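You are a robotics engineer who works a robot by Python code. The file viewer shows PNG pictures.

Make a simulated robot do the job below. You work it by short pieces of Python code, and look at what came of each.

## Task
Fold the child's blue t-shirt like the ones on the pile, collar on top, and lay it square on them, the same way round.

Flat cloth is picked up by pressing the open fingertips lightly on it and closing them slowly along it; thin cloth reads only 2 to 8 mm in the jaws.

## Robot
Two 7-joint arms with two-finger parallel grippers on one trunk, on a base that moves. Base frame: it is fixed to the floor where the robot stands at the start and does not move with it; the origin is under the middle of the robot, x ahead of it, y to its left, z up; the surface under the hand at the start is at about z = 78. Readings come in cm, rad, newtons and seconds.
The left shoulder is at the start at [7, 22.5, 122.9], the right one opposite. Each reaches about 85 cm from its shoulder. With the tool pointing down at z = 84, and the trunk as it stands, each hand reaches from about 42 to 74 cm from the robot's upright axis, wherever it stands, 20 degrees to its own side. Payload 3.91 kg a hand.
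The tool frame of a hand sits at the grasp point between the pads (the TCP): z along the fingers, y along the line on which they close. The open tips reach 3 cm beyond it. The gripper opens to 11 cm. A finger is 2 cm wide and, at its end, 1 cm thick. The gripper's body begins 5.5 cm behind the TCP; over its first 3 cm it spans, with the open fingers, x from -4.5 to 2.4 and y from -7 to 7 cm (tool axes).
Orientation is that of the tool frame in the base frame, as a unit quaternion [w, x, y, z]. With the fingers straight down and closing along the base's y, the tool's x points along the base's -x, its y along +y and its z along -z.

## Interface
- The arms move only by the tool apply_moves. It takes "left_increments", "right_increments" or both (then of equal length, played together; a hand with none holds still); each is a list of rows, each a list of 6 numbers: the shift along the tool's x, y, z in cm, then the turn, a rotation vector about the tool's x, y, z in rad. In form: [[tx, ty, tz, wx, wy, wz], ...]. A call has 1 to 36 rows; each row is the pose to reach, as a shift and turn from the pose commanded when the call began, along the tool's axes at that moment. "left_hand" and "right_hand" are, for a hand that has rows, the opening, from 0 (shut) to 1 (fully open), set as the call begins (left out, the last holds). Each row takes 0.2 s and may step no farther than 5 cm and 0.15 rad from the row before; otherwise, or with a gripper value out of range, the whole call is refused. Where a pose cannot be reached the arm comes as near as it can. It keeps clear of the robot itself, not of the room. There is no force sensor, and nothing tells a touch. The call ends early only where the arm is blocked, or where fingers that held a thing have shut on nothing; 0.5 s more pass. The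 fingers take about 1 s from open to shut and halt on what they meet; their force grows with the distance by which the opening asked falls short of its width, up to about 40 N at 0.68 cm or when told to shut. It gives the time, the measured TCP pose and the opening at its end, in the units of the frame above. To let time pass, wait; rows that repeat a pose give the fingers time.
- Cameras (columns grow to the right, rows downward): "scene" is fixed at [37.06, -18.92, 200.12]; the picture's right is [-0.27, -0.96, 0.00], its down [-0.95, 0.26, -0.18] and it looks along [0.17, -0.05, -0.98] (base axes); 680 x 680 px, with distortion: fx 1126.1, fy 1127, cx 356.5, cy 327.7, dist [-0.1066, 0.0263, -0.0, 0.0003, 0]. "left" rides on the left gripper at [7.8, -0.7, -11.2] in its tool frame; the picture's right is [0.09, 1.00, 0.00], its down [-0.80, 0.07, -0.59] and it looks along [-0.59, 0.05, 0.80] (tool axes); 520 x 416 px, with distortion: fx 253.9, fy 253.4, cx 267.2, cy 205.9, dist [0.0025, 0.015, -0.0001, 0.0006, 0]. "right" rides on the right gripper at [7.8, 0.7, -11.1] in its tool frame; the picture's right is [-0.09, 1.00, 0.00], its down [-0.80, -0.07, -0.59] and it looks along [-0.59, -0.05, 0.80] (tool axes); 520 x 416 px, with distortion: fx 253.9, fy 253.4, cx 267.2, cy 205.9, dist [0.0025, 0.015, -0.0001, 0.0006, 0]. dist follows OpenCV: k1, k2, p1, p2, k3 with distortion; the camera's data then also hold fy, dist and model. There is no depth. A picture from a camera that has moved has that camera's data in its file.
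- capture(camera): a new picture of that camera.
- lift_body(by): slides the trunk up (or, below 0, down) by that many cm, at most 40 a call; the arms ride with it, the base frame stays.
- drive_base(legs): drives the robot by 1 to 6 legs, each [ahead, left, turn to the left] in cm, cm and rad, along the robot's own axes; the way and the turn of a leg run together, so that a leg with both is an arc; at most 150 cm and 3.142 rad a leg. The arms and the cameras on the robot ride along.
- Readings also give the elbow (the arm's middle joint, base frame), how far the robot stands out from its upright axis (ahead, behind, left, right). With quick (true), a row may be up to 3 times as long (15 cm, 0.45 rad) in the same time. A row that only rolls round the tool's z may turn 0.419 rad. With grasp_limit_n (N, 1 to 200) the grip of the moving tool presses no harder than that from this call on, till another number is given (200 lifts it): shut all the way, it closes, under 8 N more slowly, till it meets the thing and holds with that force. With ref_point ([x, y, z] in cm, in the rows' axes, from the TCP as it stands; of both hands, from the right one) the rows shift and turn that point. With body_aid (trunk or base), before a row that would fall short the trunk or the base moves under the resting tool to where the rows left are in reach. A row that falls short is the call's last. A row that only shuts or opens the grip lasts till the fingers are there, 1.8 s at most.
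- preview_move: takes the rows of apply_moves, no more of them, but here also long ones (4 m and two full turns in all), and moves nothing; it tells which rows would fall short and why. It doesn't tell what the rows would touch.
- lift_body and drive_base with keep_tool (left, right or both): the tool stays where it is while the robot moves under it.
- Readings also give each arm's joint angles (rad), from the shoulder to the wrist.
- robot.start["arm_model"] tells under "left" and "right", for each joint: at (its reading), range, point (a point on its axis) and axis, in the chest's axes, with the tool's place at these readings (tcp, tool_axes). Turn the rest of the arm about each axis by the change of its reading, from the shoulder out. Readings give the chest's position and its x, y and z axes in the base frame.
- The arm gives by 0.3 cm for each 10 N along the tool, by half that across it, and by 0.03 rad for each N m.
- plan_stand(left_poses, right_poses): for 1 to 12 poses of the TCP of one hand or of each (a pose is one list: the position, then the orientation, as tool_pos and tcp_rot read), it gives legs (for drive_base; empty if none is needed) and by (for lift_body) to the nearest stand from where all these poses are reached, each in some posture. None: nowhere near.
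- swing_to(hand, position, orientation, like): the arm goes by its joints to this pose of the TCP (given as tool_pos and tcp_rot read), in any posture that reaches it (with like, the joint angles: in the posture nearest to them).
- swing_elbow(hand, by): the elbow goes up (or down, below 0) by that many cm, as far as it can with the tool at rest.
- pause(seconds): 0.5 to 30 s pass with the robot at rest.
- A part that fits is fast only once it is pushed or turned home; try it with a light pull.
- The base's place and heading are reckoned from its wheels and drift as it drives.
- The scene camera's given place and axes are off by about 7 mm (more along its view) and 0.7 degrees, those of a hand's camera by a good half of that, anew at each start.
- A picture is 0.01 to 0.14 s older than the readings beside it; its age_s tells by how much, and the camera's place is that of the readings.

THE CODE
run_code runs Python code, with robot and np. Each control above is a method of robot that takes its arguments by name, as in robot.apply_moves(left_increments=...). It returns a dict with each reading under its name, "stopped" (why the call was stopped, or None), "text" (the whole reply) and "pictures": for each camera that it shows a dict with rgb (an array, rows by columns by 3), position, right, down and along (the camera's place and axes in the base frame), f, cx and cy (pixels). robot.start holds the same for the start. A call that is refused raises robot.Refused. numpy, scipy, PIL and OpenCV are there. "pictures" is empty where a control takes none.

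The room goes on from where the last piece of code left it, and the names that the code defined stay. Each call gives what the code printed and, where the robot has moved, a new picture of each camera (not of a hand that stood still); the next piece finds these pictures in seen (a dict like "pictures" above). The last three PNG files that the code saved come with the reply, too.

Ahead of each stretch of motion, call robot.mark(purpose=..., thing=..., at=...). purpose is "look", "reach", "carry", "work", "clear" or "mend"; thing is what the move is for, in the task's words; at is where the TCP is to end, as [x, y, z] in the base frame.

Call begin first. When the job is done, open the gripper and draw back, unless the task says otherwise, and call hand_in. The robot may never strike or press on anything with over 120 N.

Request:
begin()

```text
The code runs in /workdir/runs/start0.
clock: 0.0
left_tool_pos: [37.42, -3.67, 101.67]
left_tcp_rot: [0.003, 0.002, 1.0, 0.0]
left_grip_width: 10.98
left_joint angles: [2.51, -0.087, -2.269, 1.972, -0.522, 0.6, -2.669]
left_elbow: [25.6, 18.4, 146.1]
right_tool_pos: [42.34, -46.18, 106.01]
right_tcp_rot: [-0.001, 0.001, 1.0, 0.0]
right_grip_width: 10.98
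right_joint angles: [-0.251, 2.178, 0.084, 1.78, -1.225, 0.525, 1.981]
right_elbow: [13.2, -47.0, 139.1]
trunk travel left (down, up): [-72.4, 21.6]
robot x, y, heading: [0.04, -0.16, -0.004]
stands out: [47.0, 26.0, 28.0, 55.0]
chest position: [0.41, -0.27, 122.85]
chest axes: [[1.0, 0.0, -0.0034], [0.0, 1.0, 0.0022], [0.0034, -0.0022, 1.0]]
at 0 s; pictures: scene, right, left
```

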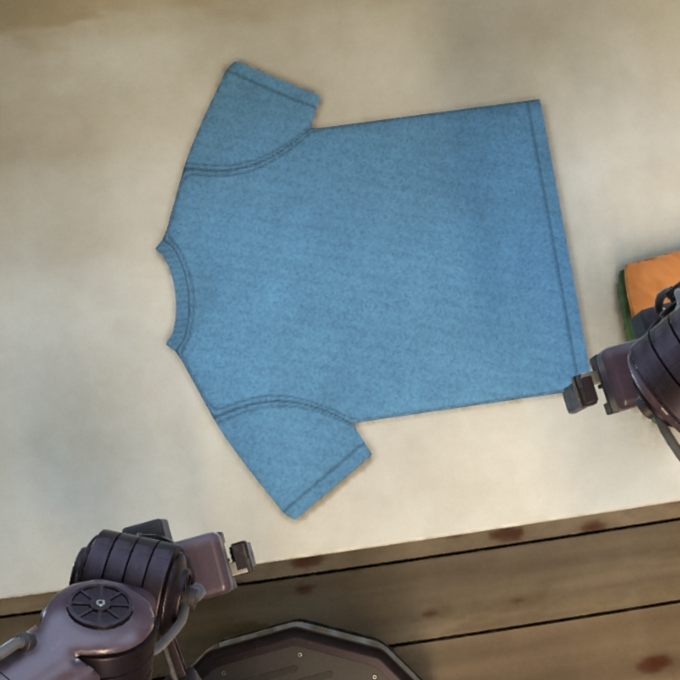

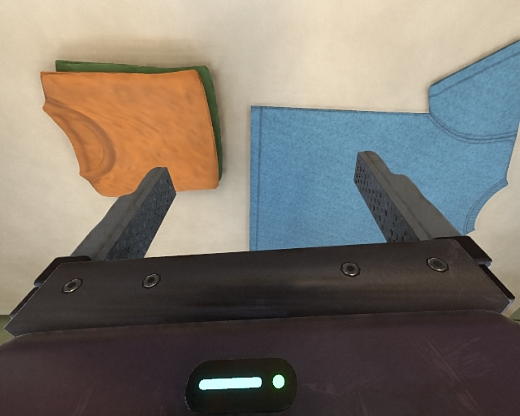

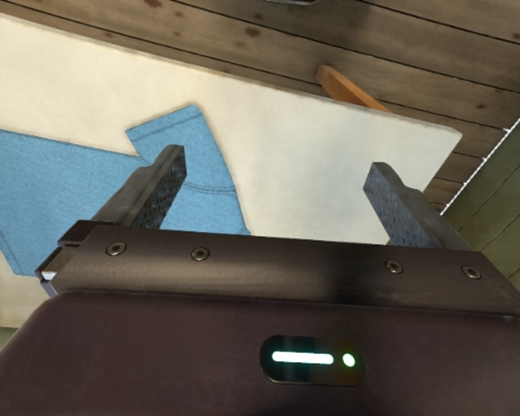

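```python
import cv2, numpy as np
from PIL import Image
print(robot.start.keys())
for k,v in robot.start['pictures'].items():
    print(k,{kk:(vv if kk!='rgb' else vv.shape) for kk,vv in v.items()})
print(robot.start['arm_model'])
print(robot.start['text'])
P=robot.start['pictures']
for k in P:
    im=Image.fromarray(P[k]['rgb']); im.resize((im.width*2,im.height*2),Image.LANCZOS).save(f'{k}0.png')
```

```text
dict_keys(['stopped', 'text', 'clock', 'left_tool_pos', 'left_tcp_rot', 'left_grip_width', 'left_joint angles', 'left_elbow', 'right_tool_pos', 'right_tcp_rot', 'right_grip_width', 'right_joint angles', 'right_elbow', 'trunk travel left (down, up)', 'robot x, y, heading', 'stands out', 'chest position', 'chest axes', 'pictures', 'arm_model'])
scene {'position': array([ 37.06, -18.92, 200.12]), 'right': array([-0.2669, -0.9637,  0.    ]), 'down': array([-0.9487,  0.2627, -0.1761]), 'along': array([ 0.1697, -0.047 , -0.9844]), 'f': 1126.1, 'cx': 356.5, 'cy': 327.7, 'fy': 1127.0, 'dist': array([-0.1066,  0.0263, -0.    ,  0.0003,  0.    ]), 'model': 'radial', 'age_s': 0.061, 'rgb': (680, 680, 3)}
right {'position': array([ 34.54, -45.42, 117.12]), 'right': array([9.050e-02, 9.959e-01, 3.000e-04]), 'down': array([ 0.8021, -0.0731,  0.5928]), 'along': array([ 0.5903, -0.0534, -0.8053]), 'f': 253.9, 'cx': 267.2, 'cy': 205.9, 'fy': 253.4, 'dist': array([ 0.0025,  0.015 , -0.0001,  0.0006,  0.    ]), 'model': 'radial', 'age_s': 0.028, 'rgb': (416, 520, 3)}
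left {'position': array([ 29.51,  -4.47, 112.74]), 'right': array([-8.410e-02,  9.964e-01, -3.000e-04]), 'down': array([0.7983, 0.0676, 0.5984]), 'along': array([ 0.5963,  0.05  , -0.8012]), 'f': 253.9, 'cx': 267.2, 'cy': 205.9, 'fy': 253.4, 'dist': array([ 0.0025,  0.015 , -0.0001,  0.0006,  0.    ]), 'model': 'radial', 'age_s': 0.023, 'rgb': (416, 520, 3)}
{'left': {'at': [2.51013, -0.08657, -2.26893, 1.97135, -0.5215, 0.60004, -2.66861], 'range': [[-1.15192, 2.96706], [-0.40143, 2.56563], [-2.56563, 2.56563], [0.03491, 2.51327], [-1.46608, 1.46608], [-2.00713, 2.00713], [-3.00197, 3.00197]], 'point': [[6.59, 15.77, 0.01], [6.59, 22.77, -0.01], [11.86, 22.01, 7.25], [25.11, 18.7, 23.32], [32.69, -1.16, 4.23], [36.52, -3.13, -1.9], [36.59, -3.16, -7.4]], 'axis': [[0.0, -1.0, 0.0022], [-0.8091, 0.0013, 0.5876], [-0.5854, 0.0847, -0.8063], [0.6525, 0.6395, -0.4066], [-0.7267, 0.376, -0.5749], [0.4587, 0.8886, 0.0013], [-0.0117, 0.0046, 0.9999]], 'slides': [False, False, False, False, False, False, False], 'tcp': [36.74, -3.22, -20.9], 'tool_axes': [[-0.9999, 0.0035, -0.0117], [0.0036, 1.0, -0.0046], [0.0117, -0.0046, -0.9999]]}, 'right': {'at': [-0.2515, 2.17835, 0.08325, 1.78006, -1.22452, 0.52465, 1.98112], 'range': [[-1.15192, 2.96706], [-0.40143, 2.56563], [-2.56563, 2.56563], [0.03491, 2.51327], [-1.46608, 1.46608], [-2.00713, 2.00713], [-3.00197, 3.00197]], 'point': [[6.59, -15.23, 0.08], [6.59, -22.23, 0.09], [7.85, -29.61, 5.09], [12.76, -46.73, 16.39], [40.01, -42.15, 9.13], [41.53, -45.63, 2.66], [41.56, -45.65, -2.84]], 'axis': [[0.0, -1.0, 0.0022], [-0.9694, 0.0005, 0.2457], [0.1402, -0.8199, 0.5551], [0.1205, 0.5706, 0.8123], [0.3413, -0.7922, 0.5059], [0.9178, 0.3971, 0.0027], [0.0048, -0.0042, -1.0]], 'slides': [False, False, False, False, False, False, False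], 'tcp': [41.62, -45.71, -16.34], 'tool_axes': [[-1.0, 0.002, -0.0048], [0.002, 1.0, -0.0042], [0.0048, -0.0042, -1.0]]}}
clock: 0.0
left_tool_pos: [37.42, -3.67, 101.67]
left_tcp_rot: [0.003, 0.002, 1.0, 0.0]
left_grip_width: 10.98
left_joint angles: [2.51, -0.087, -2.269, 1.972, -0.522, 0.6, -2.669]
left_elbow: [25.6, 18.4, 146.1]
right_tool_pos: [42.34, -46.18, 106.01]
right_tcp_rot: [-0.001, 0.001, 1.0, 0.0]
right_grip_width: 10.98
right_joint angles: [-0.251, 2.178, 0.084, 1.78, -1.225, 0.525, 1.981]
right_elbow: [13.2, -47.0, 139.1]
trunk travel left (down, up): [-72.4, 21.6]
robot x, y, heading: [0.04, -0.16, -0.004]
stands out: [47.0, 26.0, 28.0, 55.0]
chest position: [0.41, -0.27, 122.85]
chest axes: [[1.0, 0.0, -0.0034], [0.0, 1.0, 0.0022], [0.0034, -0.0022, 1.0]]
at 0 s; pictures: scene0.png, right0.png, left0.png
```

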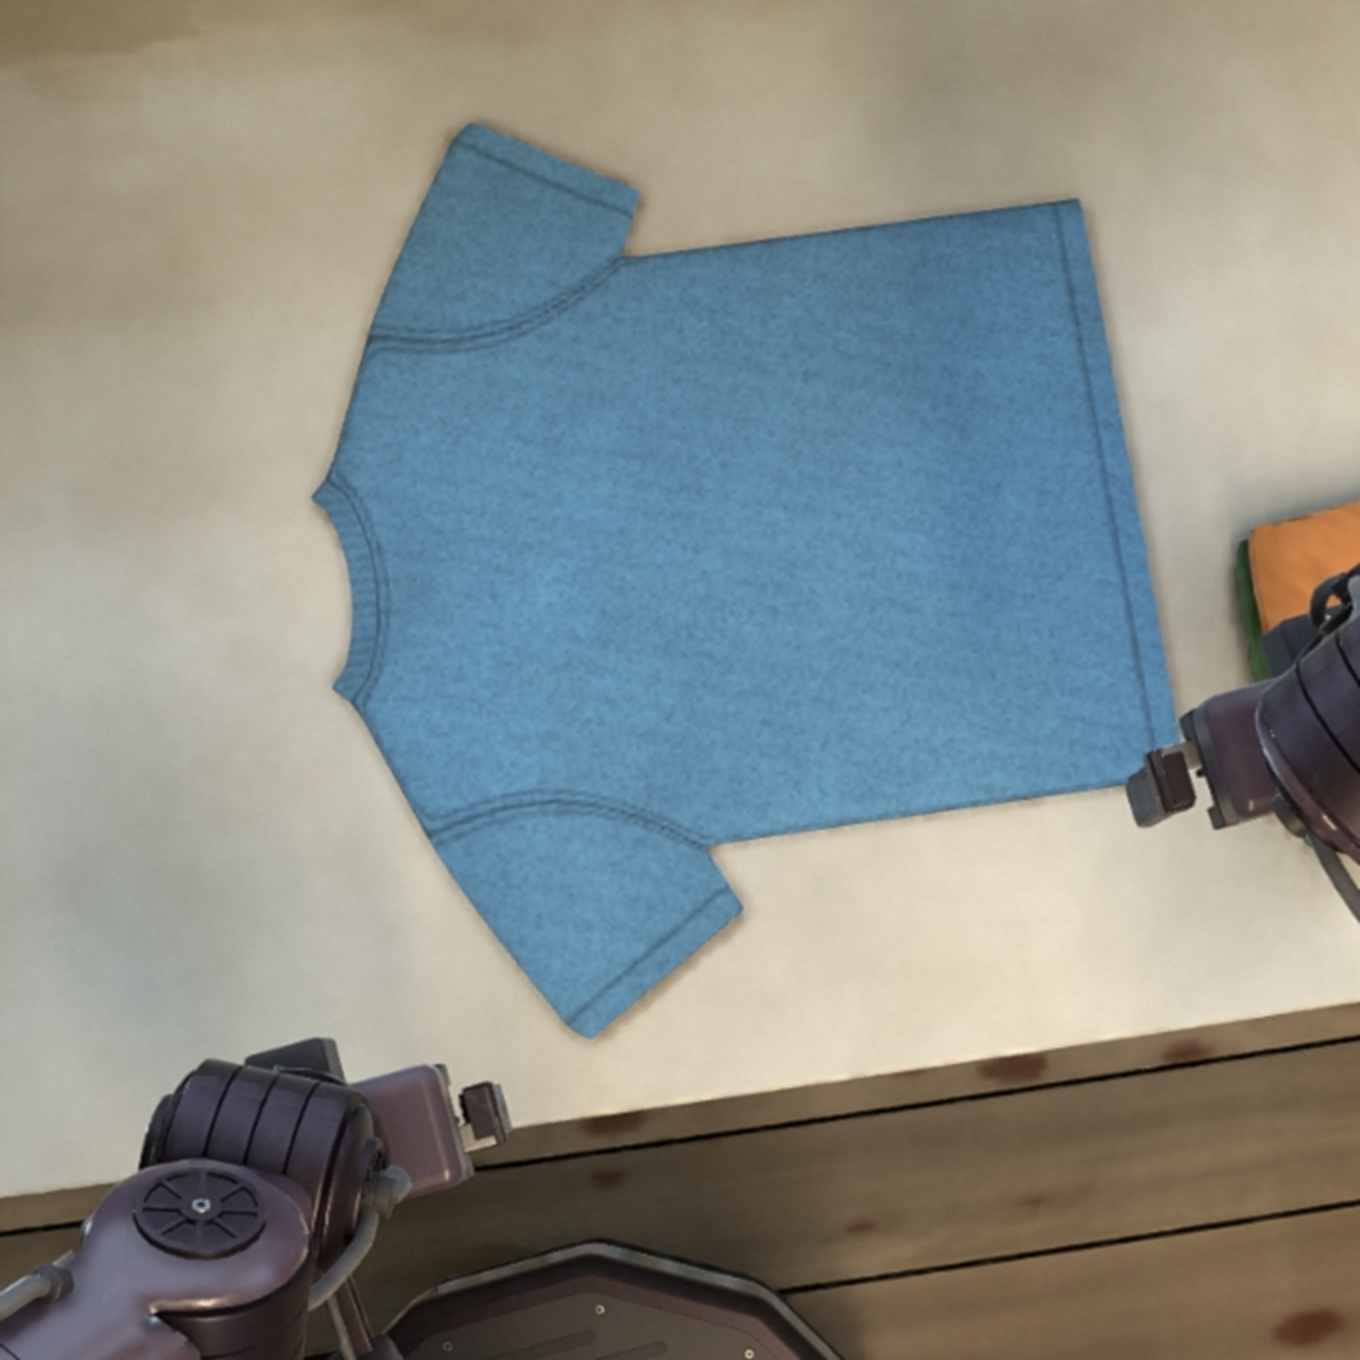

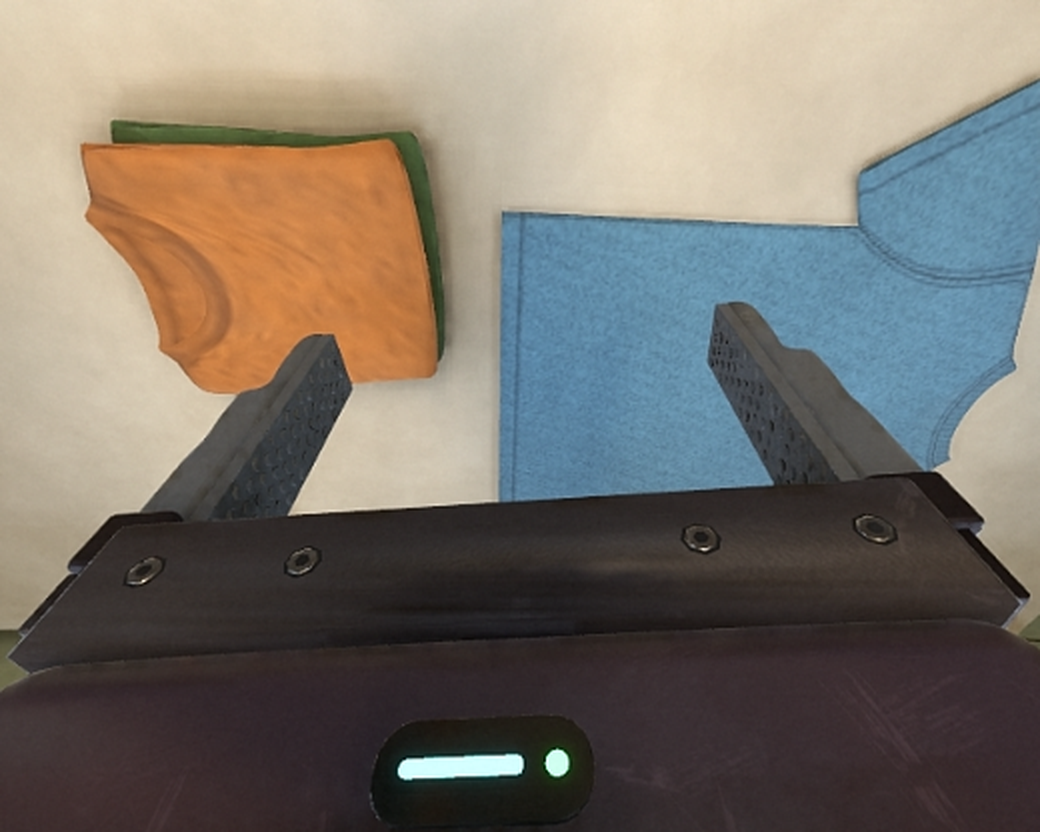

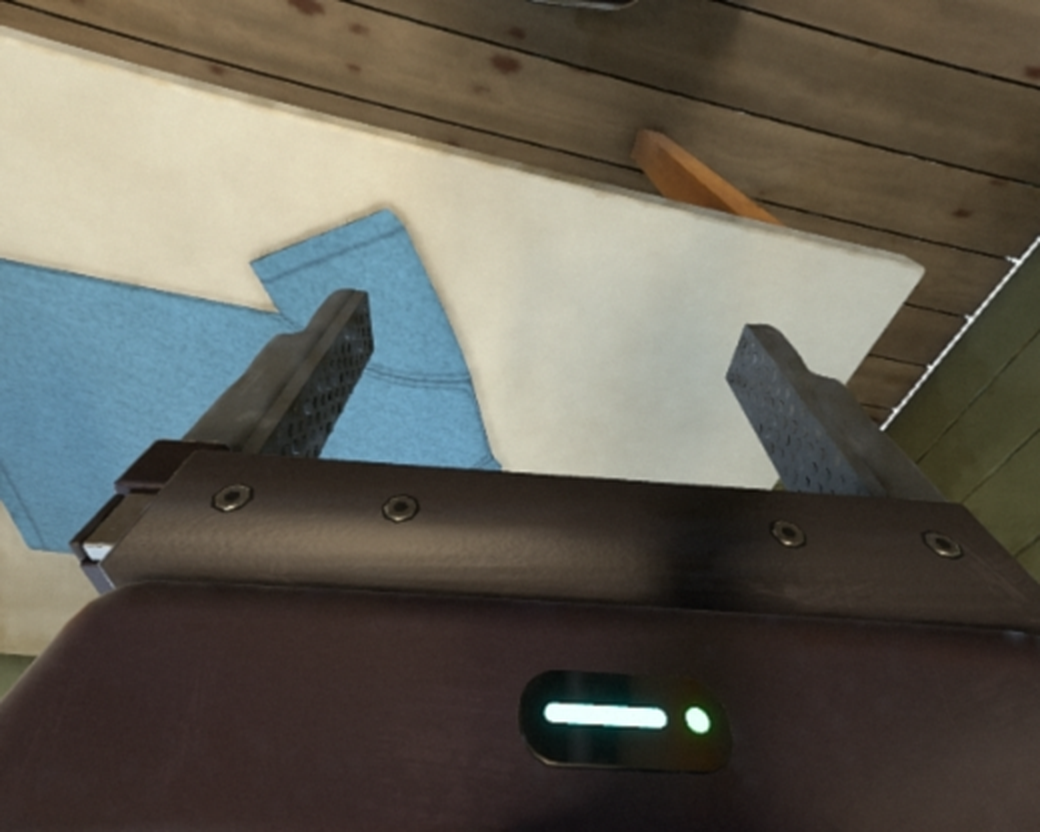

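```python
from scipy.spatial.transform import Rotation as R
def camRK(p):
    Rm=np.array([p['right'],p['down'],p['along']],float)
    K=np.array([[p['f'],0,p['cx']],[0,p.get('fy',p['f']),p['cy']],[0,0,1]])
    return Rm,K,np.array(p.get('dist',np.zeros(5)),float)
def proj(p,X):
    Rm,K,d=camRK(p); X=np.asarray(X,float).reshape(-1,3)
    Xc=(X-p['position'])@Rm.T
    x=Xc[:,0]/Xc[:,2]; y=Xc[:,1]/Xc[:,2]; r2=x*x+y*y
    k=1+d[0]*r2+d[1]*r2**2+d[4]*r2**3
    xd=x*k+2*d[2]*x*y+d[3]*(r2+2*x*x); yd=y*k+d[2]*(r2+2*y*y)+2*d[3]*x*y
    uv=np.stack([K[0,0]*xd+K[0,2],K[1,1]*yd+K[1,2]],1)
    uv[Xc[:,2]<=0]=-1e4
    return uv
def ray(p,uv):
    Rm,K,d=camRK(p)
    n=cv2.undistortPoints(np.asarray(uv,float).reshape(-1,1,2),K,d).reshape(-1,2)
    v=np.c_[n,np.ones(len(n))]@Rm
    return v/np.linalg.norm(v,axis=1)[:,None]
def onz(p,uv,z):
    v=ray(p,uv); t=(z-p['position'][2])/v[:,2]
    return p['position']+v*t[:,None]
def tri(ps,uvs):
    A=np.zeros((3,3));b=np.zeros(3)
    for p,uv in zip(ps,uvs):
        v=ray(p,uv)[0]; M=np.eye(3)-np.outer(v,v); A+=M;b+=M@p['position']
    X=np.linalg.solve(A,b)
    return X,[np.linalg.norm(np.cross(ray(p,uv)[0],X-p['position'])) for p,uv in zip(ps,uvs)]
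def ortho(p,z,xr=(25,95),yr=(-85,15),s=12,name=None,grid=5):
    xs=xr[1]-np.arange(int((xr[1]-xr[0])*s))/s; ys=yr[1]-np.arange(int((yr[1]-yr[0])*s))/s
    Y,X=np.meshgrid(ys,xs)
    uv=proj(p,np.c_[X.ravel(),Y.ravel(),np.full(X.size,z)]).astype(np.float32)
    im=cv2.remap(np.ascontiguousarray(p['rgb']),uv[:,0].reshape(X.shape),uv[:,1].reshape(X.shape),cv2.INTER_CUBIC)
    if grid:
        ov=im.copy()
        for x in range(int(np.ceil(xr[0]/grid))*grid,int(xr[1])+1,grid):
            r=int(round((xr[1]-x)*s)); cv2.line(ov,(0,r),(im.shape[1],r),(255,255,255),1)
        for y in range(int(np.ceil(yr[0]/grid))*grid,int(yr[1])+1,grid):
            c=int(round((yr[1]-y)*s)); cv2.line(ov,(c,0),(c,im.shape[0]),(255,255,255),1)
        im=cv2.addWeighted(im,0.75,ov,0.25,0)
        for x in range(int(np.ceil(xr[0]/grid))*grid,int(xr[1])+1,grid):
            cv2.putText(im,str(x),(2,int((xr[1]-x)*s)-2),0,0.45,(255,0,0),1)
        for y in range(int(np.ceil(yr[0]/grid))*grid,int(yr[1])+1,grid):
            cv2.putText(im,str(y),(int((yr[1]-y)*s)+2,14),0,0.45,(255,0,0),1)
    if name: Image.fromarray(im).save(name)
    return im
def crop(p,box,k,name):
    im=Image.fromarray(p['rgb']).crop(box); im.resize((im.width*k,im.height*k),Image.BICUBIC).save(name)
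P0=P
S,Rr,Ll=P0['scene'],P0['right'],P0['left']
f=lambda a:(np.array(a)-0.5)/2
for nm,s,r,l in [('near armpit',(709,846),(859,227),(278,312)),('near cuff low',(743,908),(860,173),(250,264)),('near cuff hi',(591,1039),None,(386,209)),('collar near',(333,687),(1015,370),None),('collar far',(312,497),(948,461),None)]:
    ps=[S];uv=[f(s)]
    if r: ps.append(Rr);uv.append(f(r))
    if l: ps.append(Ll);uv.append(f(l))
    print(nm,tri(ps,uv))
    if r and l: print('  hands',tri(ps[1:],uv[1:]))
ortho(S,78,name='o1.png');ortho(Rr,78,name='o2.png');crop(Rr,(20,40,260,220),5,'c.png')
```

```text
near armpit (array([ 48.06813218, -22.02912746,  77.7562751 ]), [np.float64(0.3068376854713885), np.float64(0.2283248452975645), np.float64(0.32546553644390414)])
  hands (array([ 48.0344063 , -22.22234046,  77.81193856]), [np.float64(0.2211212578254688), np.float64(0.22112125782547748)])
near cuff low (array([ 44.30671736, -23.01643008,  77.88368588]), [np.float64(0.42126980498671923), np.float64(0.20350840803421238), np.float64(0.31411891510365997)])
  hands (array([ 44.26991151, -23.28317336,  77.94685566]), [np.float64(0.11421744617934362), np.float64(0.11421744617935184)])
near cuff hi (array([ 39.54141794, -13.06998164,  78.7914283 ]), [np.float64(0.2726563935090664), np.float64(0.27265639350906556)])
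collar near (array([62.55954102, -4.18095089, 77.25833229]), [np.float64(0.4205638521820315), np.float64(0.42056385218202885)])
collar far (array([73.43921939, -5.70291891, 77.2840776 ]), [np.float64(0.49574128527978556), np.float64(0.495741285279766)])
at 0 s; pictures: o1.png, o2.png, c.png
```

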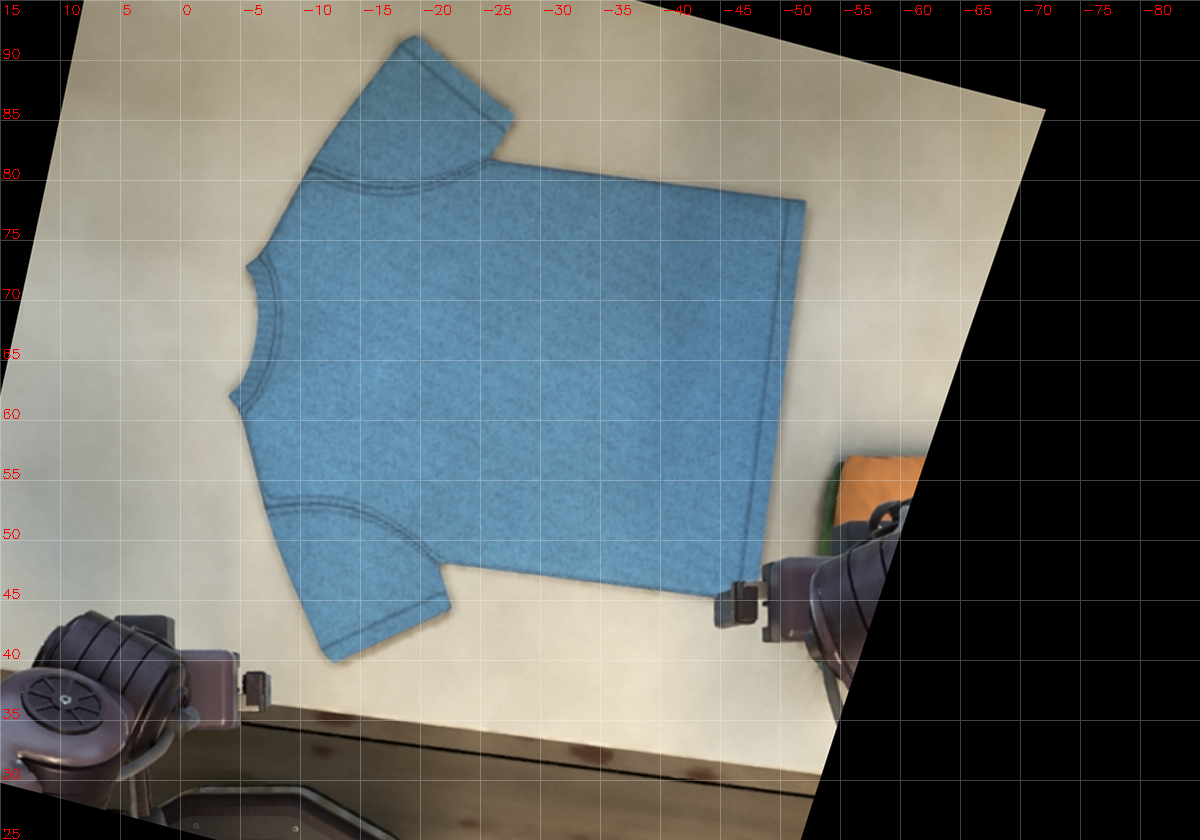

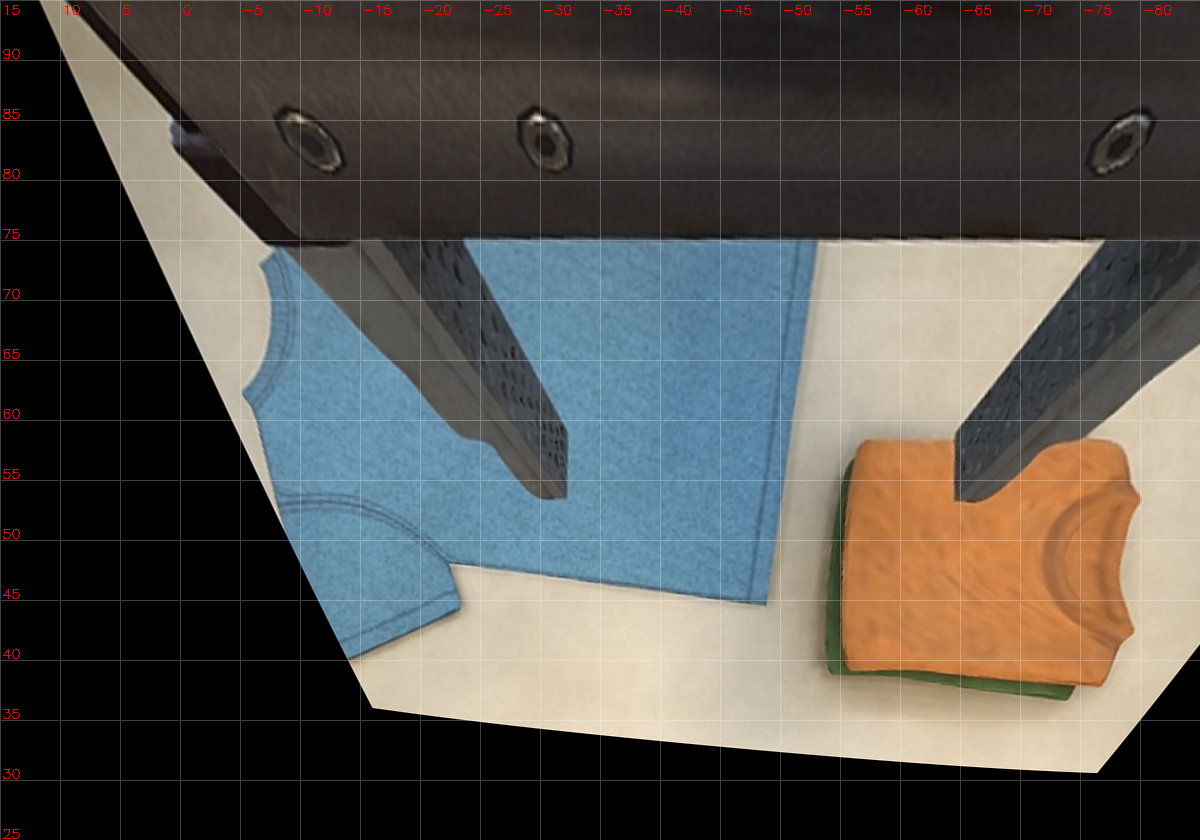

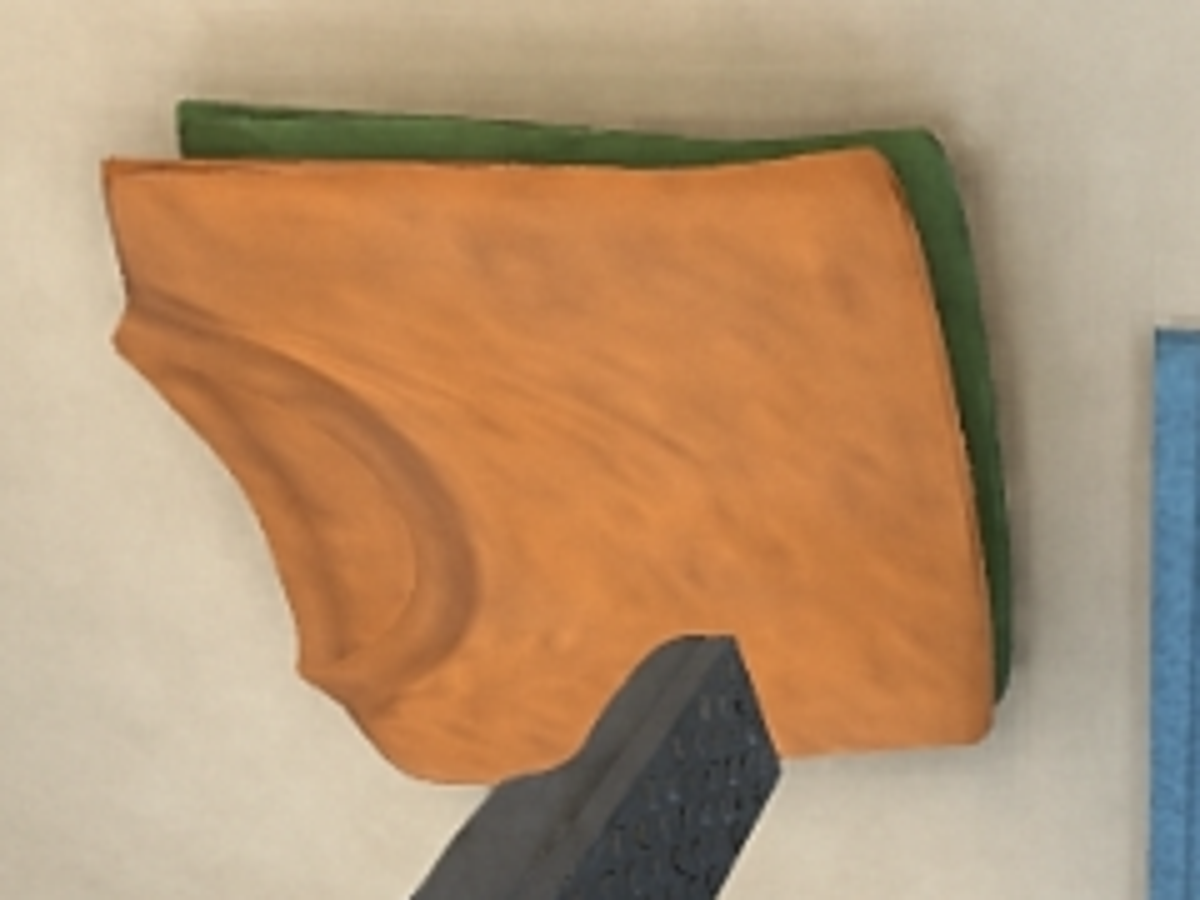

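```python
def bluemask(rgb):
    r=rgb.astype(int); return ((r[...,2]-r[...,0])>25)&(r[...,2]>80)
ZT=77.8
sc=10
im=ortho(S,ZT,s=sc,grid=0); m=bluemask(im).astype(np.uint8)
cs,_=cv2.findContours(m,cv2.RETR_EXTERNAL,cv2.CHAIN_APPROX_NONE); c=max(cs,key=cv2.contourArea)
ap=cv2.approxPolyDP(c,4,True)[:,0]
W=np.c_[95-ap[:,1]/sc,15-ap[:,0]/sc]
th=np.radians(-7.3); eb=np.array([np.cos(th),np.sin(th),0]); ea=np.array([-np.sin(th),np.cos(th),0]); ez=np.array([0,0,1.])
O=np.array([61.45,-50.35,0])
for w in W: print(w, 'a,b',round((w-O[:2])@ea[:2],1),round((w-O[:2])@eb[:2],1))
# pile corner
crop(S,(590,230,680,400),6,'c1.png')
print(tri([S,Rr],[(625,265),(20+988/5,40+738/5)]))
for z in (80,81,82):
    print(z,onz(Rr,[(20+105/5,40+160/5),(20+880/5,40+148/5),(20+990/5,40+740/5),(20+410/5,40+778/5),(20+113/5,40+340/5),(20+298/5,40+670/5)],z).round(1).tolist())
print(onz(Ll,[(462,133),(0,15),(423,192),(325,68)],ZT), onz(Ll,[(325,68)],0), onz(Ll,[(385,111)],30))
ortho(Ll,ZT,xr=(15,95),yr=(-50,60),s=10,name='o1.png')
```

```text
[ 91.8 -19. ] a,b 35.0 26.1
[ 84.1 -12.7] a,b 40.2 17.7
[74.7 -7.3] a,b 44.4 7.7
[72.9 -5.6] a,b 45.8 5.7
[70.6 -6.4] a,b 44.8 3.5
[67.2 -6.4] a,b 44.3 0.1
[63.7 -5.4] a,b 44.9 -3.5
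[61.9 -4.1] a,b 45.9 -5.4
[60.  -5.3] a,b 44.5 -7.2
[49.2 -8.2] a,b 40.3 -17.5
[ 40.9 -11.8] a,b 35.6 -25.3
[ 39.9 -12.9] a,b 34.4 -26.1
[ 44.2 -22.2] a,b 25.7 -20.7
[ 48.2 -21.6] a,b 26.8 -16.8
[ 45.3 -44.6] a,b 3.7 -16.7
[ 46.6 -46.3] a,b 2.1 -15.2
[ 46.7 -48.1] a,b 0.4 -14.9
[ 78.2 -52.1] a,b 0.4 16.8
[ 81.7 -26. ] a,b 26.7 17.0
[ 85.5 -27.7] a,b 25.5 21.0
[ 91.9 -19.9] a,b 34.1 26.3
(array([ 56.56219735, -55.34035801,  80.65946809]), [np.float64(0.4937856266101869), np.float64(0.49378562661019765)])
80 [[37.7, -75.0, 80.0], [39.0, -55.1, 80.0], [57.2, -56.0, 80.0], [56.9, -76.6, 80.0], [41.9, -77.6, 80.0], [52.4, -78.2, 80.0]]
81 [[37.6, -74.2, 81.0], [38.9, -54.8, 81.0], [56.5, -55.7, 81.0], [56.3, -75.8, 81.0], [41.7, -76.8, 81.0], [51.9, -77.3, 81.0]]
82 [[37.5, -73.4, 82.0], [38.8, -54.6, 82.0], [55.9, -55.4, 82.0], [55.7, -74.9, 82.0], [41.5, -75.9, 82.0], [51.4, -76.4, 82.0]]
[[ 40.46881665  23.85268937  77.8       ]
 [ 32.42054324 -33.02693536  77.8       ]
 [ 50.51079775  22.97650097  77.8       ]
 [ 33.98303497   2.9549409   77.8       ]] [[43.94302697 19.48786597  0.        ]] [[50.46384575 34.71671108 30.        ]]
at 0 s; pictures: c1.png, o1.png
```

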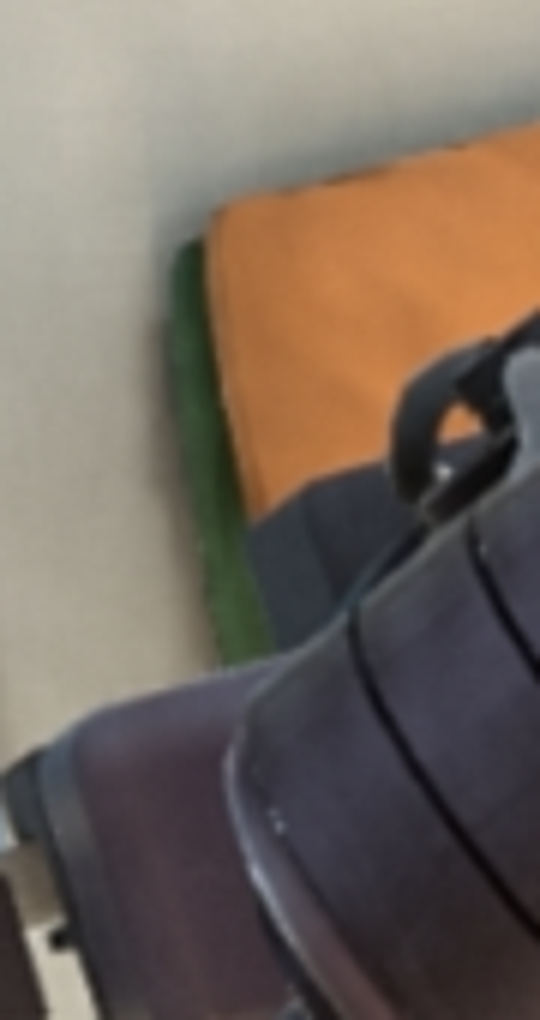

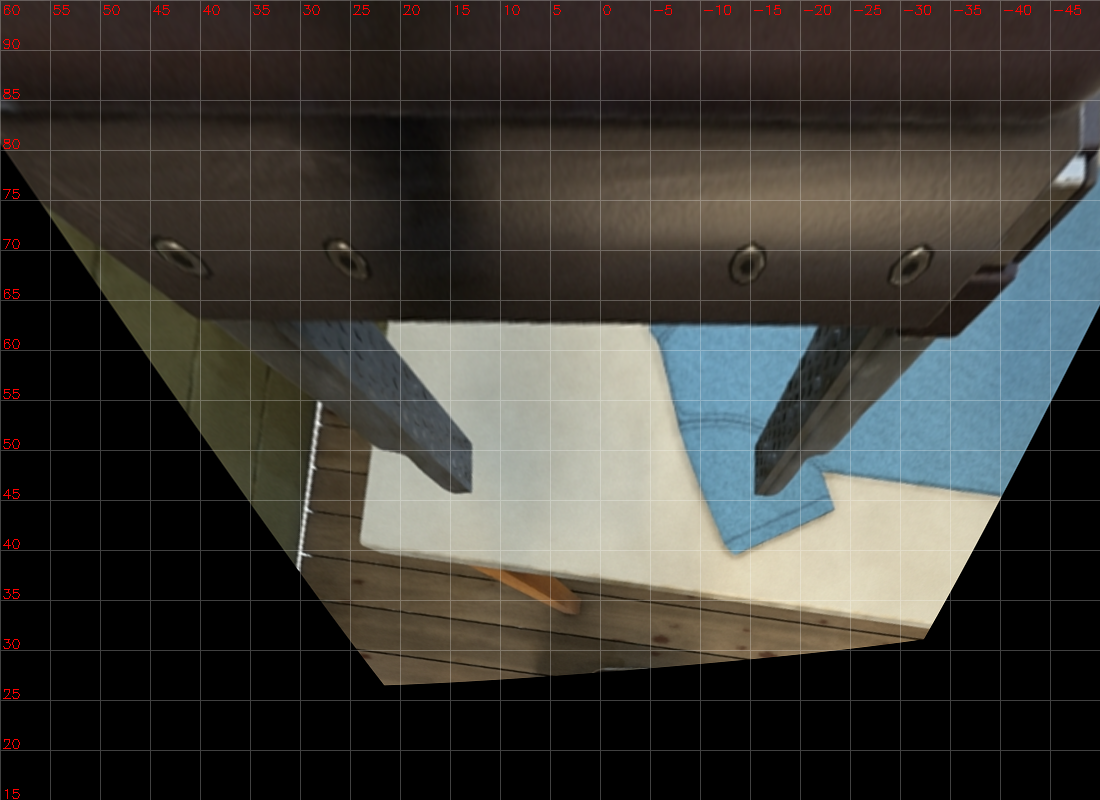

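```python
from scipy.optimize import least_squares
AM=robot.start['arm_model']
def rot(ax,a):
    x,y,z=ax; c,s=np.cos(a),np.sin(a); C=1-c
    return np.array([[c+x*x*C,x*y*C-z*s,x*z*C+y*s],[y*x*C+z*s,c+y*y*C,y*z*C-x*s],[z*x*C-y*s,z*y*C+x*s,c+z*z*C]])
MD={h:dict(at=np.array(AM[h]['at']),rng=np.array(AM[h]['range']),pt=np.array(AM[h]['point']),ax=np.array(AM[h]['axis'])/np.linalg.norm(AM[h]['axis'],axis=1)[:,None],tcp=np.array(AM[h]['tcp']),T=R.from_matrix(np.array(AM[h]['tool_axes']).T).as_matrix()) for h in AM if h in('left','right')}
def fk(h,q,full=False):
    m=MD[h]; Rm=np.eye(3); t=np.zeros(3); pts=[];axs=[]
    for i in range(7):
        p=Rm@m['pt'][i]+t; a=Rm@m['ax'][i]; pts.append(p);axs.append(a)
        Q=rot(a,q[i]-m['at'][i]); Rm=Q@Rm; t=Q@(t-p)+p
    p=Rm@m['tcp']+t; T=Rm@m['T']
    return (p,T,np.array(pts),np.array(axs)) if full else (p,T)
def ik(h,p,T,q0,it=60,marg=0.04):
    m=MD[h]; q=np.array(q0,float); lo=m['rng'][:,0]+marg; hi=m['rng'][:,1]-marg
    for _ in range(it):
        pp,TT,pts,axs=fk(h,q,True)
        e=np.r_[p-pp,25*R.from_matrix(T@TT.T).as_rotvec()]
        if np.linalg.norm(e)<0.02: break
        J=np.r_[np.cross(axs,pp-pts).T,25*axs.T]
        free=np.ones(7,bool)
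        for k in range(3):
            Jf=J*free; dq=Jf.T@np.linalg.solve(Jf@Jf.T+2*np.eye(6),e)
            bad=((q<=lo+1e-6)&(dq<0))|((q>=hi-1e-6)&(dq>0))
            if not bad.any(): break
            free&=~bad
        n=np.abs(dq).max()
        if n>0.3: dq*=0.3/n
        q=np.clip(q+dq,lo,hi)
    return q,np.linalg.norm(e)
for h in MD:
    print(h,fk(h,np.zeros(7),True)[2].round(1).tolist(),fk(h,np.zeros(7),True)[3].round(2).tolist(),fk(h,np.zeros(7))[0].round(1))
D0=np.diag([-1.,1,-1])
def ori(yaw,tilt=0,tdir=(1,0,0)):
    # yaw about vertical from the default; body leans by tilt (deg) toward tdir
    T=rot((0,0,1),np.radians(yaw))@D0
    td=np.array(tdir,float); ax=np.cross([0,0,1],td/np.linalg.norm(td))
    return rot(ax,np.radians(tilt))@T
rs=np.random.default_rng(0)
def reach(h,p,T,n=8):
    m=MD[h]
    for k in range(n):
        q0=m['at'] if k==0 else rs.uniform(m['rng'][:,0],m['rng'][:,1])
        q,e=ik(h,p,T,q0,40)
        if e<0.1: return q
    return None
import time; t0=time.time()
for dz in (-32,-42,-50):
  for tilt in (-40,0,40):
    print(dz,tilt,[x for x in range(20,100,5) if reach('left',np.array([x,12,dz]),ori(90,tilt),5) is not None])
print(time.time()-t0)
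```

```text
left [[6.6, 15.8, 0.0], [6.6, 22.8, -0.0], [6.6, 22.8, -9.0], [8.7, 22.7, -30.0], [6.8, 22.6, -58.5], [6.8, 22.6, -66.0], [6.8, 22.6, -71.5]] [[0.0, -1.0, 0.0], [1.0, 0.0, 0.0], [-0.0, 0.0, 1.0], [0.0, -1.0, 0.0], [1.0, -0.0, 0.0], [-0.0, -1.0, 0.0], [-0.0, 0.0, 1.0]] [  6.9  22.6 -85. ]
right [[6.6, -15.2, 0.1], [6.6, -22.2, 0.1], [6.6, -22.3, -8.9], [8.7, -22.3, -29.9], [6.8, -22.4, -58.4], [6.8, -22.4, -65.9], [6.8, -22.4, -71.4]] [[0.0, -1.0, 0.0], [-1.0, -0.0, -0.0], [0.0, -0.0, -1.0], [0.0, -1.0, 0.0], [-1.0, -0.0, -0.0], [0.0, -1.0, 0.0], [0.0, -0.0, -1.0]] [  6.9 -22.4 -84.9]
-32 -40 [35, 40, 45, 50, 55, 60, 65, 70, 75, 80]
-32 0 [25, 30, 35, 40, 45, 50, 55, 60, 65]
-32 40 [20, 25, 30, 35, 40, 45]
-42 -40 [20, 25, 30, 35, 40, 45, 50, 55, 60, 65, 70, 75]
-42 0 [20, 25, 30, 35, 40, 45, 50, 55, 60, 65]
-42 40 [20, 25, 30, 35, 40]
-50 -40 [20, 25, 30, 35, 40, 45, 50, 55, 60, 65, 70]
-50 0 [20, 25, 30, 35, 40, 45, 50, 55, 60]
-50 40 [20, 25, 30, 35, 40, 45]
3.544410228729248
at 0 s; pictures: none, as the robot has not moved
```

```python
def SW(a,b,z): return O+a*ea+b*eb+z*ez
def pose(a,b,h,lean=0,yaw=90,ldir=None):
    T=ori(np.degrees(th)+yaw,lean,eb if ldir is None else ldir)
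    return SW(a,b,ZT+h)-3*T[:,2],T
def tochest(st,p,T):
    a0,b0,hd,cz=st; c=SW(a0,b0,cz); Q=rot((0,0,1),th+np.radians(hd))
    return Q.T@(p-c),Q.T@T
def ikn(h,p,T,q0,n=6):
    m=MD[h]; mid=m['rng'].mean(1); hr=(m['rng'][:,1]-m['rng'][:,0])/2
    q,e=ik(h,p,T,q0)
    for k in range(n):
        pp,TT,pts,axs=fk(h,q,True); J=np.r_[np.cross(axs,pp-pts).T,25*axs.T]
        nv=np.linalg.svd(J)[2][-1]; u=(q-mid)/hr; g=-(u**7/hr)@nv
        q2,e2=ik(h,p,T,q+nv*np.clip(g*0.6,-0.08,0.08))
        if e2<=max(e,0.05): q,e=q2,e2
    return q,e
def interp(p0,T0,p1,T1,n):
    rv=R.from_matrix(T1@T0.T).as_rotvec()
    return [(p0+(p1-p0)*s,R.from_rotvec(rv*s).as_matrix()@T0) for s in np.linspace(0,1,n+1)[1:]]
def track(h,st,keys,q=None,verbose=False):
    q=MD[h]['at'].copy() if q is None else q; p,T=fk(h,q); out=[]
    for k in keys:
        p1,T1=tochest(st,*k)
        for pp,TT in interp(p,T,p1,T1,4): q,e=ikn(h,pp,TT,q,2)
        p,T=p1,T1; out.append(round(e,1))
        if verbose: print(h,p.round(0),q.round(2),round(e,2),fk(h,q,True)[2][3].round(0))
    return out
KL=[pose(33,-23,12),pose(33,-23,0),pose(33,-9,12,10),pose(33,5,1.5,20),pose(33,23,6),pose(33,23,0),pose(33,9,12,-20),pose(33,-5,2,-35)]
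KR=[pose(2,-14,12),pose(2,-14,0),pose(2,-9,5,10),pose(2,-4,1.5,25),pose(2,14,6),pose(2,14,0),pose(2,9,5,-20),pose(2,4,2,-35)]
t0=time.time()
for b0 in (-50,-46):
  for hd in (0,-12):
    for cz in (108,116,123):
      for a0 in (16,):
        st=(a0,b0,hd,cz); print(st,[float(x) for x in track('left',st,KL)],[float(x) for x in track('right',st,KR)])
print(time.time()-t0)
print(onz(S,[(298,621),(195,660),(420,675),(375,637),(240,633)],25))
```

```text
(16, -50, 0, 108) [2.3, 1.4, 0.0, 0.0, 4.6, 4.5, 0.0, 0.0] [0.0, 0.0, 0.5, 6.7, 9.2, 10.3, 2.4, 0.1]
(16, -50, 0, 116) [2.3, 0.0, 0.0, 0.0, 5.3, 5.5, 0.0, 0.0] [0.0, 2.2, 2.5, 9.1, 10.9, 13.0, 4.8, 3.6]
(16, -50, 0, 123) [0.4, 0.0, 0.0, 0.3, 5.4, 6.6, 0.0, 0.0] [0.0, 6.2, 5.6, 12.3, 13.5, 16.5, 8.3, 8.0]
(16, -50, -12, 108) [6.3, 5.1, 0.0, 0.0, 1.8, 1.2, 0.0, 0.6] [2.6, 4.4, 6.9, 13.5, 16.6, 17.9, 9.5, 6.0]
(16, -50, -12, 116) [6.1, 1.3, 0.0, 0.0, 1.1, 1.6, 0.0, 0.0] [3.4, 7.3, 8.8, 15.7, 18.4, 21.2, 12.0, 9.5]
(16, -50, -12, 123) [3.9, 0.0, 0.0, 0.0, 1.8, 2.6, 0.0, 0.0] [5.3, 11.0, 11.6, 18.7, 21.5, 24.0, 15.2, 13.9]
(16, -46, 0, 108) [5.4, 4.3, 0.0, 0.0, 2.2, 1.8, 0.0, 0.0] [0.0, 0.0, 0.0, 4.8, 7.0, 8.1, 0.7, 0.0]
(16, -46, 0, 116) [5.3, 0.6, 0.0, 0.0, 1.9, 2.2, 0.0, 0.0] [0.0, 1.8, 1.3, 7.3, 8.6, 10.8, 3.2, 2.8]
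(16, -46, 0, 123) [3.2, 0.0, 0.0, 0.0, 2.4, 3.5, 0.0, 0.0] [0.0, 5.8, 4.5, 10.7, 11.3, 14.4, 6.6, 7.1]
(16, -46, -12, 108) [9.3, 7.9, 0.0, 0.0, 0.0, 0.0, 0.0, 3.9] [1.5, 3.3, 5.2, 11.4, 14.2, 15.4, 7.5, 4.7]
(16, -46, -12, 116) [9.1, 3.6, 0.0, 0.0, 0.0, 0.0, 0.0, 0.0] [2.4, 6.3, 7.2, 13.8, 16.0, 18.1, 9.9, 8.0]
(16, -46, -12, 123) [6.6, 0.0, 0.0, 0.0, 0.0, 0.0, 0.0, 0.0] [4.3, 10.0, 10.1, 16.8, 18.7, 21.7, 13.2, 12.4]
19.693019151687622
[[ 25.99926823  -6.62619023  25.        ]
 [ 24.46979464   9.99423874  25.        ]
 [ 13.31342187 -22.30353832  25.        ]
 [ 20.58634589 -17.26862847  25.        ]
 [ 26.58490239   2.35476985  25.        ]]
at 0 s; pictures: none, as the robot has not moved
```

```python
def brot(ax,a):
    K=np.zeros(ax.shape[:-1]+(3,3)); K[...,0,1]=-ax[...,2];K[...,0,2]=ax[...,1];K[...,1,0]=ax[...,2];K[...,1,2]=-ax[...,0];K[...,2,0]=-ax[...,1];K[...,2,1]=ax[...,0]
    return np.eye(3)+np.sin(a)[:,None,None]*K+(1-np.cos(a))[:,None,None]*(K@K)
def bfk(h,q):
    m=MD[h]; N=len(q); Rm=np.tile(np.eye(3),(N,1,1)); t=np.zeros((N,3)); pts=[];axs=[]
    for i in range(7):
        p=Rm@m['pt'][i]+t; a=Rm@m['ax'][i]; pts.append(p);axs.append(a)
        Q=brot(a,q[:,i]-m['at'][i]); Rm=Q@Rm; t=np.einsum('nij,nj->ni',Q,t-p)+p
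    return Rm@m['tcp']+t,Rm@m['T'],np.stack(pts,1),np.stack(axs,1)
def allik(h,p,T,N=150,it=40,marg=0.05):
    m=MD[h]; lo=m['rng'][:,0]+marg; hi=m['rng'][:,1]-marg; q=rs.uniform(lo,hi,(N,7))
    for _ in range(it):
        pp,TT,pts,axs=bfk(h,q)
        e=np.c_[p-pp,25*R.from_matrix(T@TT.transpose(0,2,1)).as_rotvec()]
        J=np.concatenate([np.cross(axs,pp[:,None]-pts),25*axs],2).transpose(0,2,1)
        free=np.ones((N,7))
        for k in range(2):
            Jf=J*free[:,None]; dq=np.einsum('nij,ni->nj',Jf,np.linalg.solve(Jf@Jf.transpose(0,2,1)+2*np.eye(6),e[...,None])[...,0])
            free*=~(((q<=lo+1e-6)&(dq<0))|((q>=hi-1e-6)&(dq>0)))
        n=np.abs(dq).max(1,keepdims=True); dq*=np.minimum(1,0.5/(n+1e-9)); q=np.clip(q+dq,lo,hi)
    ok=np.linalg.norm(e,axis=1)<0.15
    return q[ok],pts[ok]
def swivel(h,pts):
    s=pts[:,1];e=pts[:,3];w=pts[:,4]; u=w-s;u/=np.linalg.norm(u,axis=1)[:,None]
    d=-ez+u*u[:,2:3]; d/=np.linalg.norm(d,axis=1)[:,None]; o=np.cross(u,d)*(1 if h=='left' else -1)
    return np.degrees(np.arctan2(((e-s)*o).sum(1),((e-s)*d).sum(1)))%360
def bar(h,st,k):
    q,pts=allik(h,*tochest(st,*k))
    if len(q)==0: return '.'*36
    sw=(swivel(h,pts)+90)%360; s=['.']*36
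    for x,qq in zip(sw,q):
        i=int(x//10); c='B' if (qq[0]>1.6 and qq[1]<1.2 and abs(qq[2])>1.3) else 'A'
        s[i]=c if s[i] in('.',c) else 'X'
    return ''.join(s)
print('      -90      0(down)  90(out)  180(up)')
for st in [(16,-48,0,123),(16,-48,0,113),(16,-48,0,133)]:
    print(st)
    for kl,kr in zip(KL,KR): print('     ',bar('left',st,kl),' ',bar('right',st,kr))
for h in MD: print(swivel(h,bfk(h,MD[h]['at'][None])[2]))
```

```text
-90      0(down)  90(out)  180(up)
(16, -48, 0, 123)
      ....................................   ..................BBXBB.............
      ......AAAAAAA....A.ABB..............   ......AAAAAA.....AAABBB.............
      ...................BBBB.............   ..................AABBB.............
      .....................AAA......AAA...   ...................AAXBB............
      ....................................   ........AA.......AAAAXBB............
      ....................................   ...AA.A.AAA...AAAAAAAAAA......AA..A.
      ......AAAAAAA...AAABBBB.............   .........AA..AAAAAA.BBB.............
      .....AAAAAAAAAAAAAAAAB..............   ......AAAAAAAAAAAAAAAB..............
(16, -48, 0, 113)
      ....................................   ...................XXX.B............
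      ....................................   ..................XBBBB.............
      ...................XXAB.............   ...................BBBBB............
      .....................BBB......BB....   ....................BBB.............
      ........AA..............A.AA........   ...................BBBBB............
      ........AA..........A....AA.........   ......AAAAA.......AABBBB............
      ..................BBXBB.............   ......AAAAAAA....AXBBBB.............
      .........AAAA...AAABBXB.............   ..........A....AAAAXBB..............
(16, -48, 0, 133)
      ......AAAAAAA....AAABB..............   ......AAAAAA.....AAABBB.............
      ....A.AAAAAAA.AA.AAAAA..............   .......AAAA..AAAAA.A.AA.............
      ..................AAXBB.............   ......A.AAA......AA.AXB.............
      ........AA.A.............A.AA.......   ......AAAAA........AA.A.............
      ....................................   ......AAAAA..A.......AAA......AAA...
      ....................................   .......AAAA..............A..A.......
      ......AAAAA..A.AAAAAA.B.............   ......AAAAAAAAAAAAAAAAA.............
      .....AA.AAAAAAAAAA.AAA..............   .....AAAAAAAAAAAAAAAAAA.............
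[155.84110283]
[123.49994798]
at 0 s; pictures: none, as the robot has not moved
```

```python
qL=MD['left']['at'].copy()
def seeds(h):
    s=np.array([[2.5,0,-2.2,1.9,-0.5,0.6,0],[2.2,0.4,-1.9,1.5,-0.9,0.5,0],[1.9,0.2,-2.0,0.9,-1.0,0.6,0]])
    return s
for h in MD:
    q,pts=allik(h,np.array([50,12 if h=='left' else -12,-42]),ori(90),400)
    sw=swivel(h,pts); i=np.argsort(sw); print(h); 
    for j in i[::max(1,len(i)//12)]: print(round(sw[j]),q[j].round(2),pts[j,3].round(0))
def okB(h,p,T):
    for s in seeds(h):
        q,e=ik(h,p,T,s,40,0.06)
        if e<0.1 and q[2]<-0.8: return True
    return False
xs=list(range(20,84,3)); print('         ',' '.join(map(str,xs)))
for dz in (-35,-40,-45,-50):
    for lean in (-35,-15,0,15,30):
        T=ori(90,lean)
        print(f'{dz:4d} {lean:4d}',' '.join(' #' if okB('left',np.array([x,16,dz])-3*T[:,2],T) else ' .' for x in xs))
```

```text
left
0 [ 0.23 -0.06 -0.24  1.54  0.   -1.78  1.81] [ 15.  21. -29.]
5 [ 0.25 -0.02 -0.34  1.53  0.32 -1.79  1.59] [ 16.  22. -29.]
10 [ 0.3   0.02 -0.45  1.49  0.67 -1.81  1.34] [ 17.  22. -28.]
24 [ 0.47  0.09 -0.7   1.33  1.35 -1.94  0.86] [ 22.  24. -26.]
26 [ 0.48  0.09 -0.72  1.32  1.39 -1.95  0.83] [ 22.  24. -26.]
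85 [ 1.22  0.45 -1.56  1.33 -1.36 -0.27 -2.29] [33. 34. -9.]
99 [ 1.39  0.43 -1.83  1.37 -1.21 -0.09 -2.19] [34. 34. -5.]
133 [ 1.73  0.24 -2.41  1.47 -0.79  0.23 -1.89] [36. 29.  3.]
334 [ 0.39 -0.3   0.27  1.32 -1.4  -1.96  2.8 ] [ 19.  14. -26.]
335 [ 0.39 -0.3   0.26  1.32 -1.37 -1.95  2.79] [ 19.  14. -26.]
337 [ 0.37 -0.28  0.22  1.35 -1.3  -1.92  2.74] [ 19.  15. -26.]
346 [ 0.29 -0.2   0.07  1.45 -0.92 -1.84  2.47] [ 17.  17. -28.]
359 [ 0.23 -0.07 -0.21  1.54 -0.08 -1.78  1.87] [ 15.  20. -29.]
right
0 [ 0.23 -0.06 -0.23  1.55  0.01 -1.78 -1.34] [ 15. -20. -29.]
4 [ 0.24 -0.02 -0.31  1.54  0.28 -1.79 -1.54] [ 16. -21. -29.]
7 [ 0.27  0.   -0.38  1.52  0.49 -1.8  -1.69] [ 16. -22. -28.]
17 [ 0.38  0.06 -0.57  1.42  1.07 -1.86 -2.1 ] [ 19. -23. -27.]
79 [ 1.14  0.46 -1.43  1.32 -1.41 -0.35  0.8 ] [ 32. -34. -11.]
81 [ 1.17  0.46 -1.47  1.32 -1.39 -0.32  0.81] [ 32. -34. -10.]
85 [ 1.21  0.46 -1.55  1.33 -1.36 -0.27  0.84] [ 33. -34.  -9.]
100 [ 1.4   0.44 -1.85  1.38 -1.2  -0.08  0.95] [ 34. -33.  -5.]
119 [ 1.61  0.35 -2.18  1.44 -0.98  0.11  1.11] [ 35. -31.   0.]
137 [ 1.77  0.22 -2.48  1.49 -0.72  0.26  1.29] [ 36. -28.   4.]
334 [ 0.39 -0.3   0.29  1.32 -1.4  -1.96 -0.35] [ 19. -14. -26.]
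344 [ 0.31 -0.22  0.12  1.43 -1.03 -1.85 -0.61] [ 17. -16. -27.]
355 [ 0.23 -0.1  -0.12  1.53 -0.32 -1.79 -1.12] [ 15. -19. -28.]
          20 23 26 29 32 35 38 41 44 47 50 53 56 59 62 65 68 71 74 77 80 83
 -35  -35  .  .  .  .  .  .  #  #  #  #  #  #  #  #  #  #  #  #  #  #  #  .
 -35  -15  .  .  .  .  #  #  #  #  #  #  #  #  #  #  #  #  #  #  #  .  .  .
 -35    0  .  .  .  #  #  #  #  #  #  #  #  #  #  #  #  #  .  .  .  .  .  .
 -35   15  .  #  #  #  #  #  #  #  #  #  #  #  #  .  .  .  .  .  .  .  .  .
 -35   30  #  #  #  #  #  #  #  #  #  #  .  .  .  .  .  .  .  .  .  .  .  .
 -40  -35  .  .  .  #  #  #  #  #  #  #  #  #  #  #  #  #  #  #  #  #  #  .
 -40  -15  .  .  .  #  #  #  #  #  #  #  #  #  #  #  #  #  #  #  .  .  .  .
 -40    0  .  #  #  #  #  #  #  #  #  #  #  #  #  #  #  #  .  .  .  .  .  .
 -40   15  #  #  #  #  #  #  #  #  #  #  #  #  #  .  .  .  .  .  .  .  .  .
 -40   30  #  #  #  #  #  #  #  #  #  #  .  .  .  .  .  .  .  .  .  .  .  .
 -45  -35  #  #  #  #  .  #  #  #  #  #  #  #  #  #  #  #  #  #  #  #  .  .
 -45  -15  #  #  #  #  #  #  #  #  #  #  #  #  #  #  #  #  #  #  .  .  .  .
 -45    0  #  #  #  #  #  #  #  #  #  #  #  #  #  #  #  .  .  .  .  .  .  .
 -45   15  #  #  #  #  #  #  #  #  #  #  #  #  #  .  .  .  .  .  .  .  .  .
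 -45   30  #  #  #  #  #  #  #  #  #  #  .  .  .  .  .  .  .  .  .  .  .  .
 -50  -35  #  #  .  .  .  #  #  #  #  #  #  #  #  #  #  #  #  #  #  .  .  .
 -50  -15  #  #  #  #  #  #  #  #  #  #  #  #  #  #  #  #  #  .  .  .  .  .
 -50    0  #  #  #  #  #  #  #  #  #  #  #  #  #  #  #  .  .  .  .  .  .  .
 -50   15  #  #  #  #  #  #  #  #  #  #  #  #  .  .  .  .  .  .  .  .  .  .
 -50   30  #  #  #  #  #  #  #  #  #  .  .  .  .  .  .  .  .  .  .  .  .  .
at 0 s; pictures: none, as the robot has not moved
```

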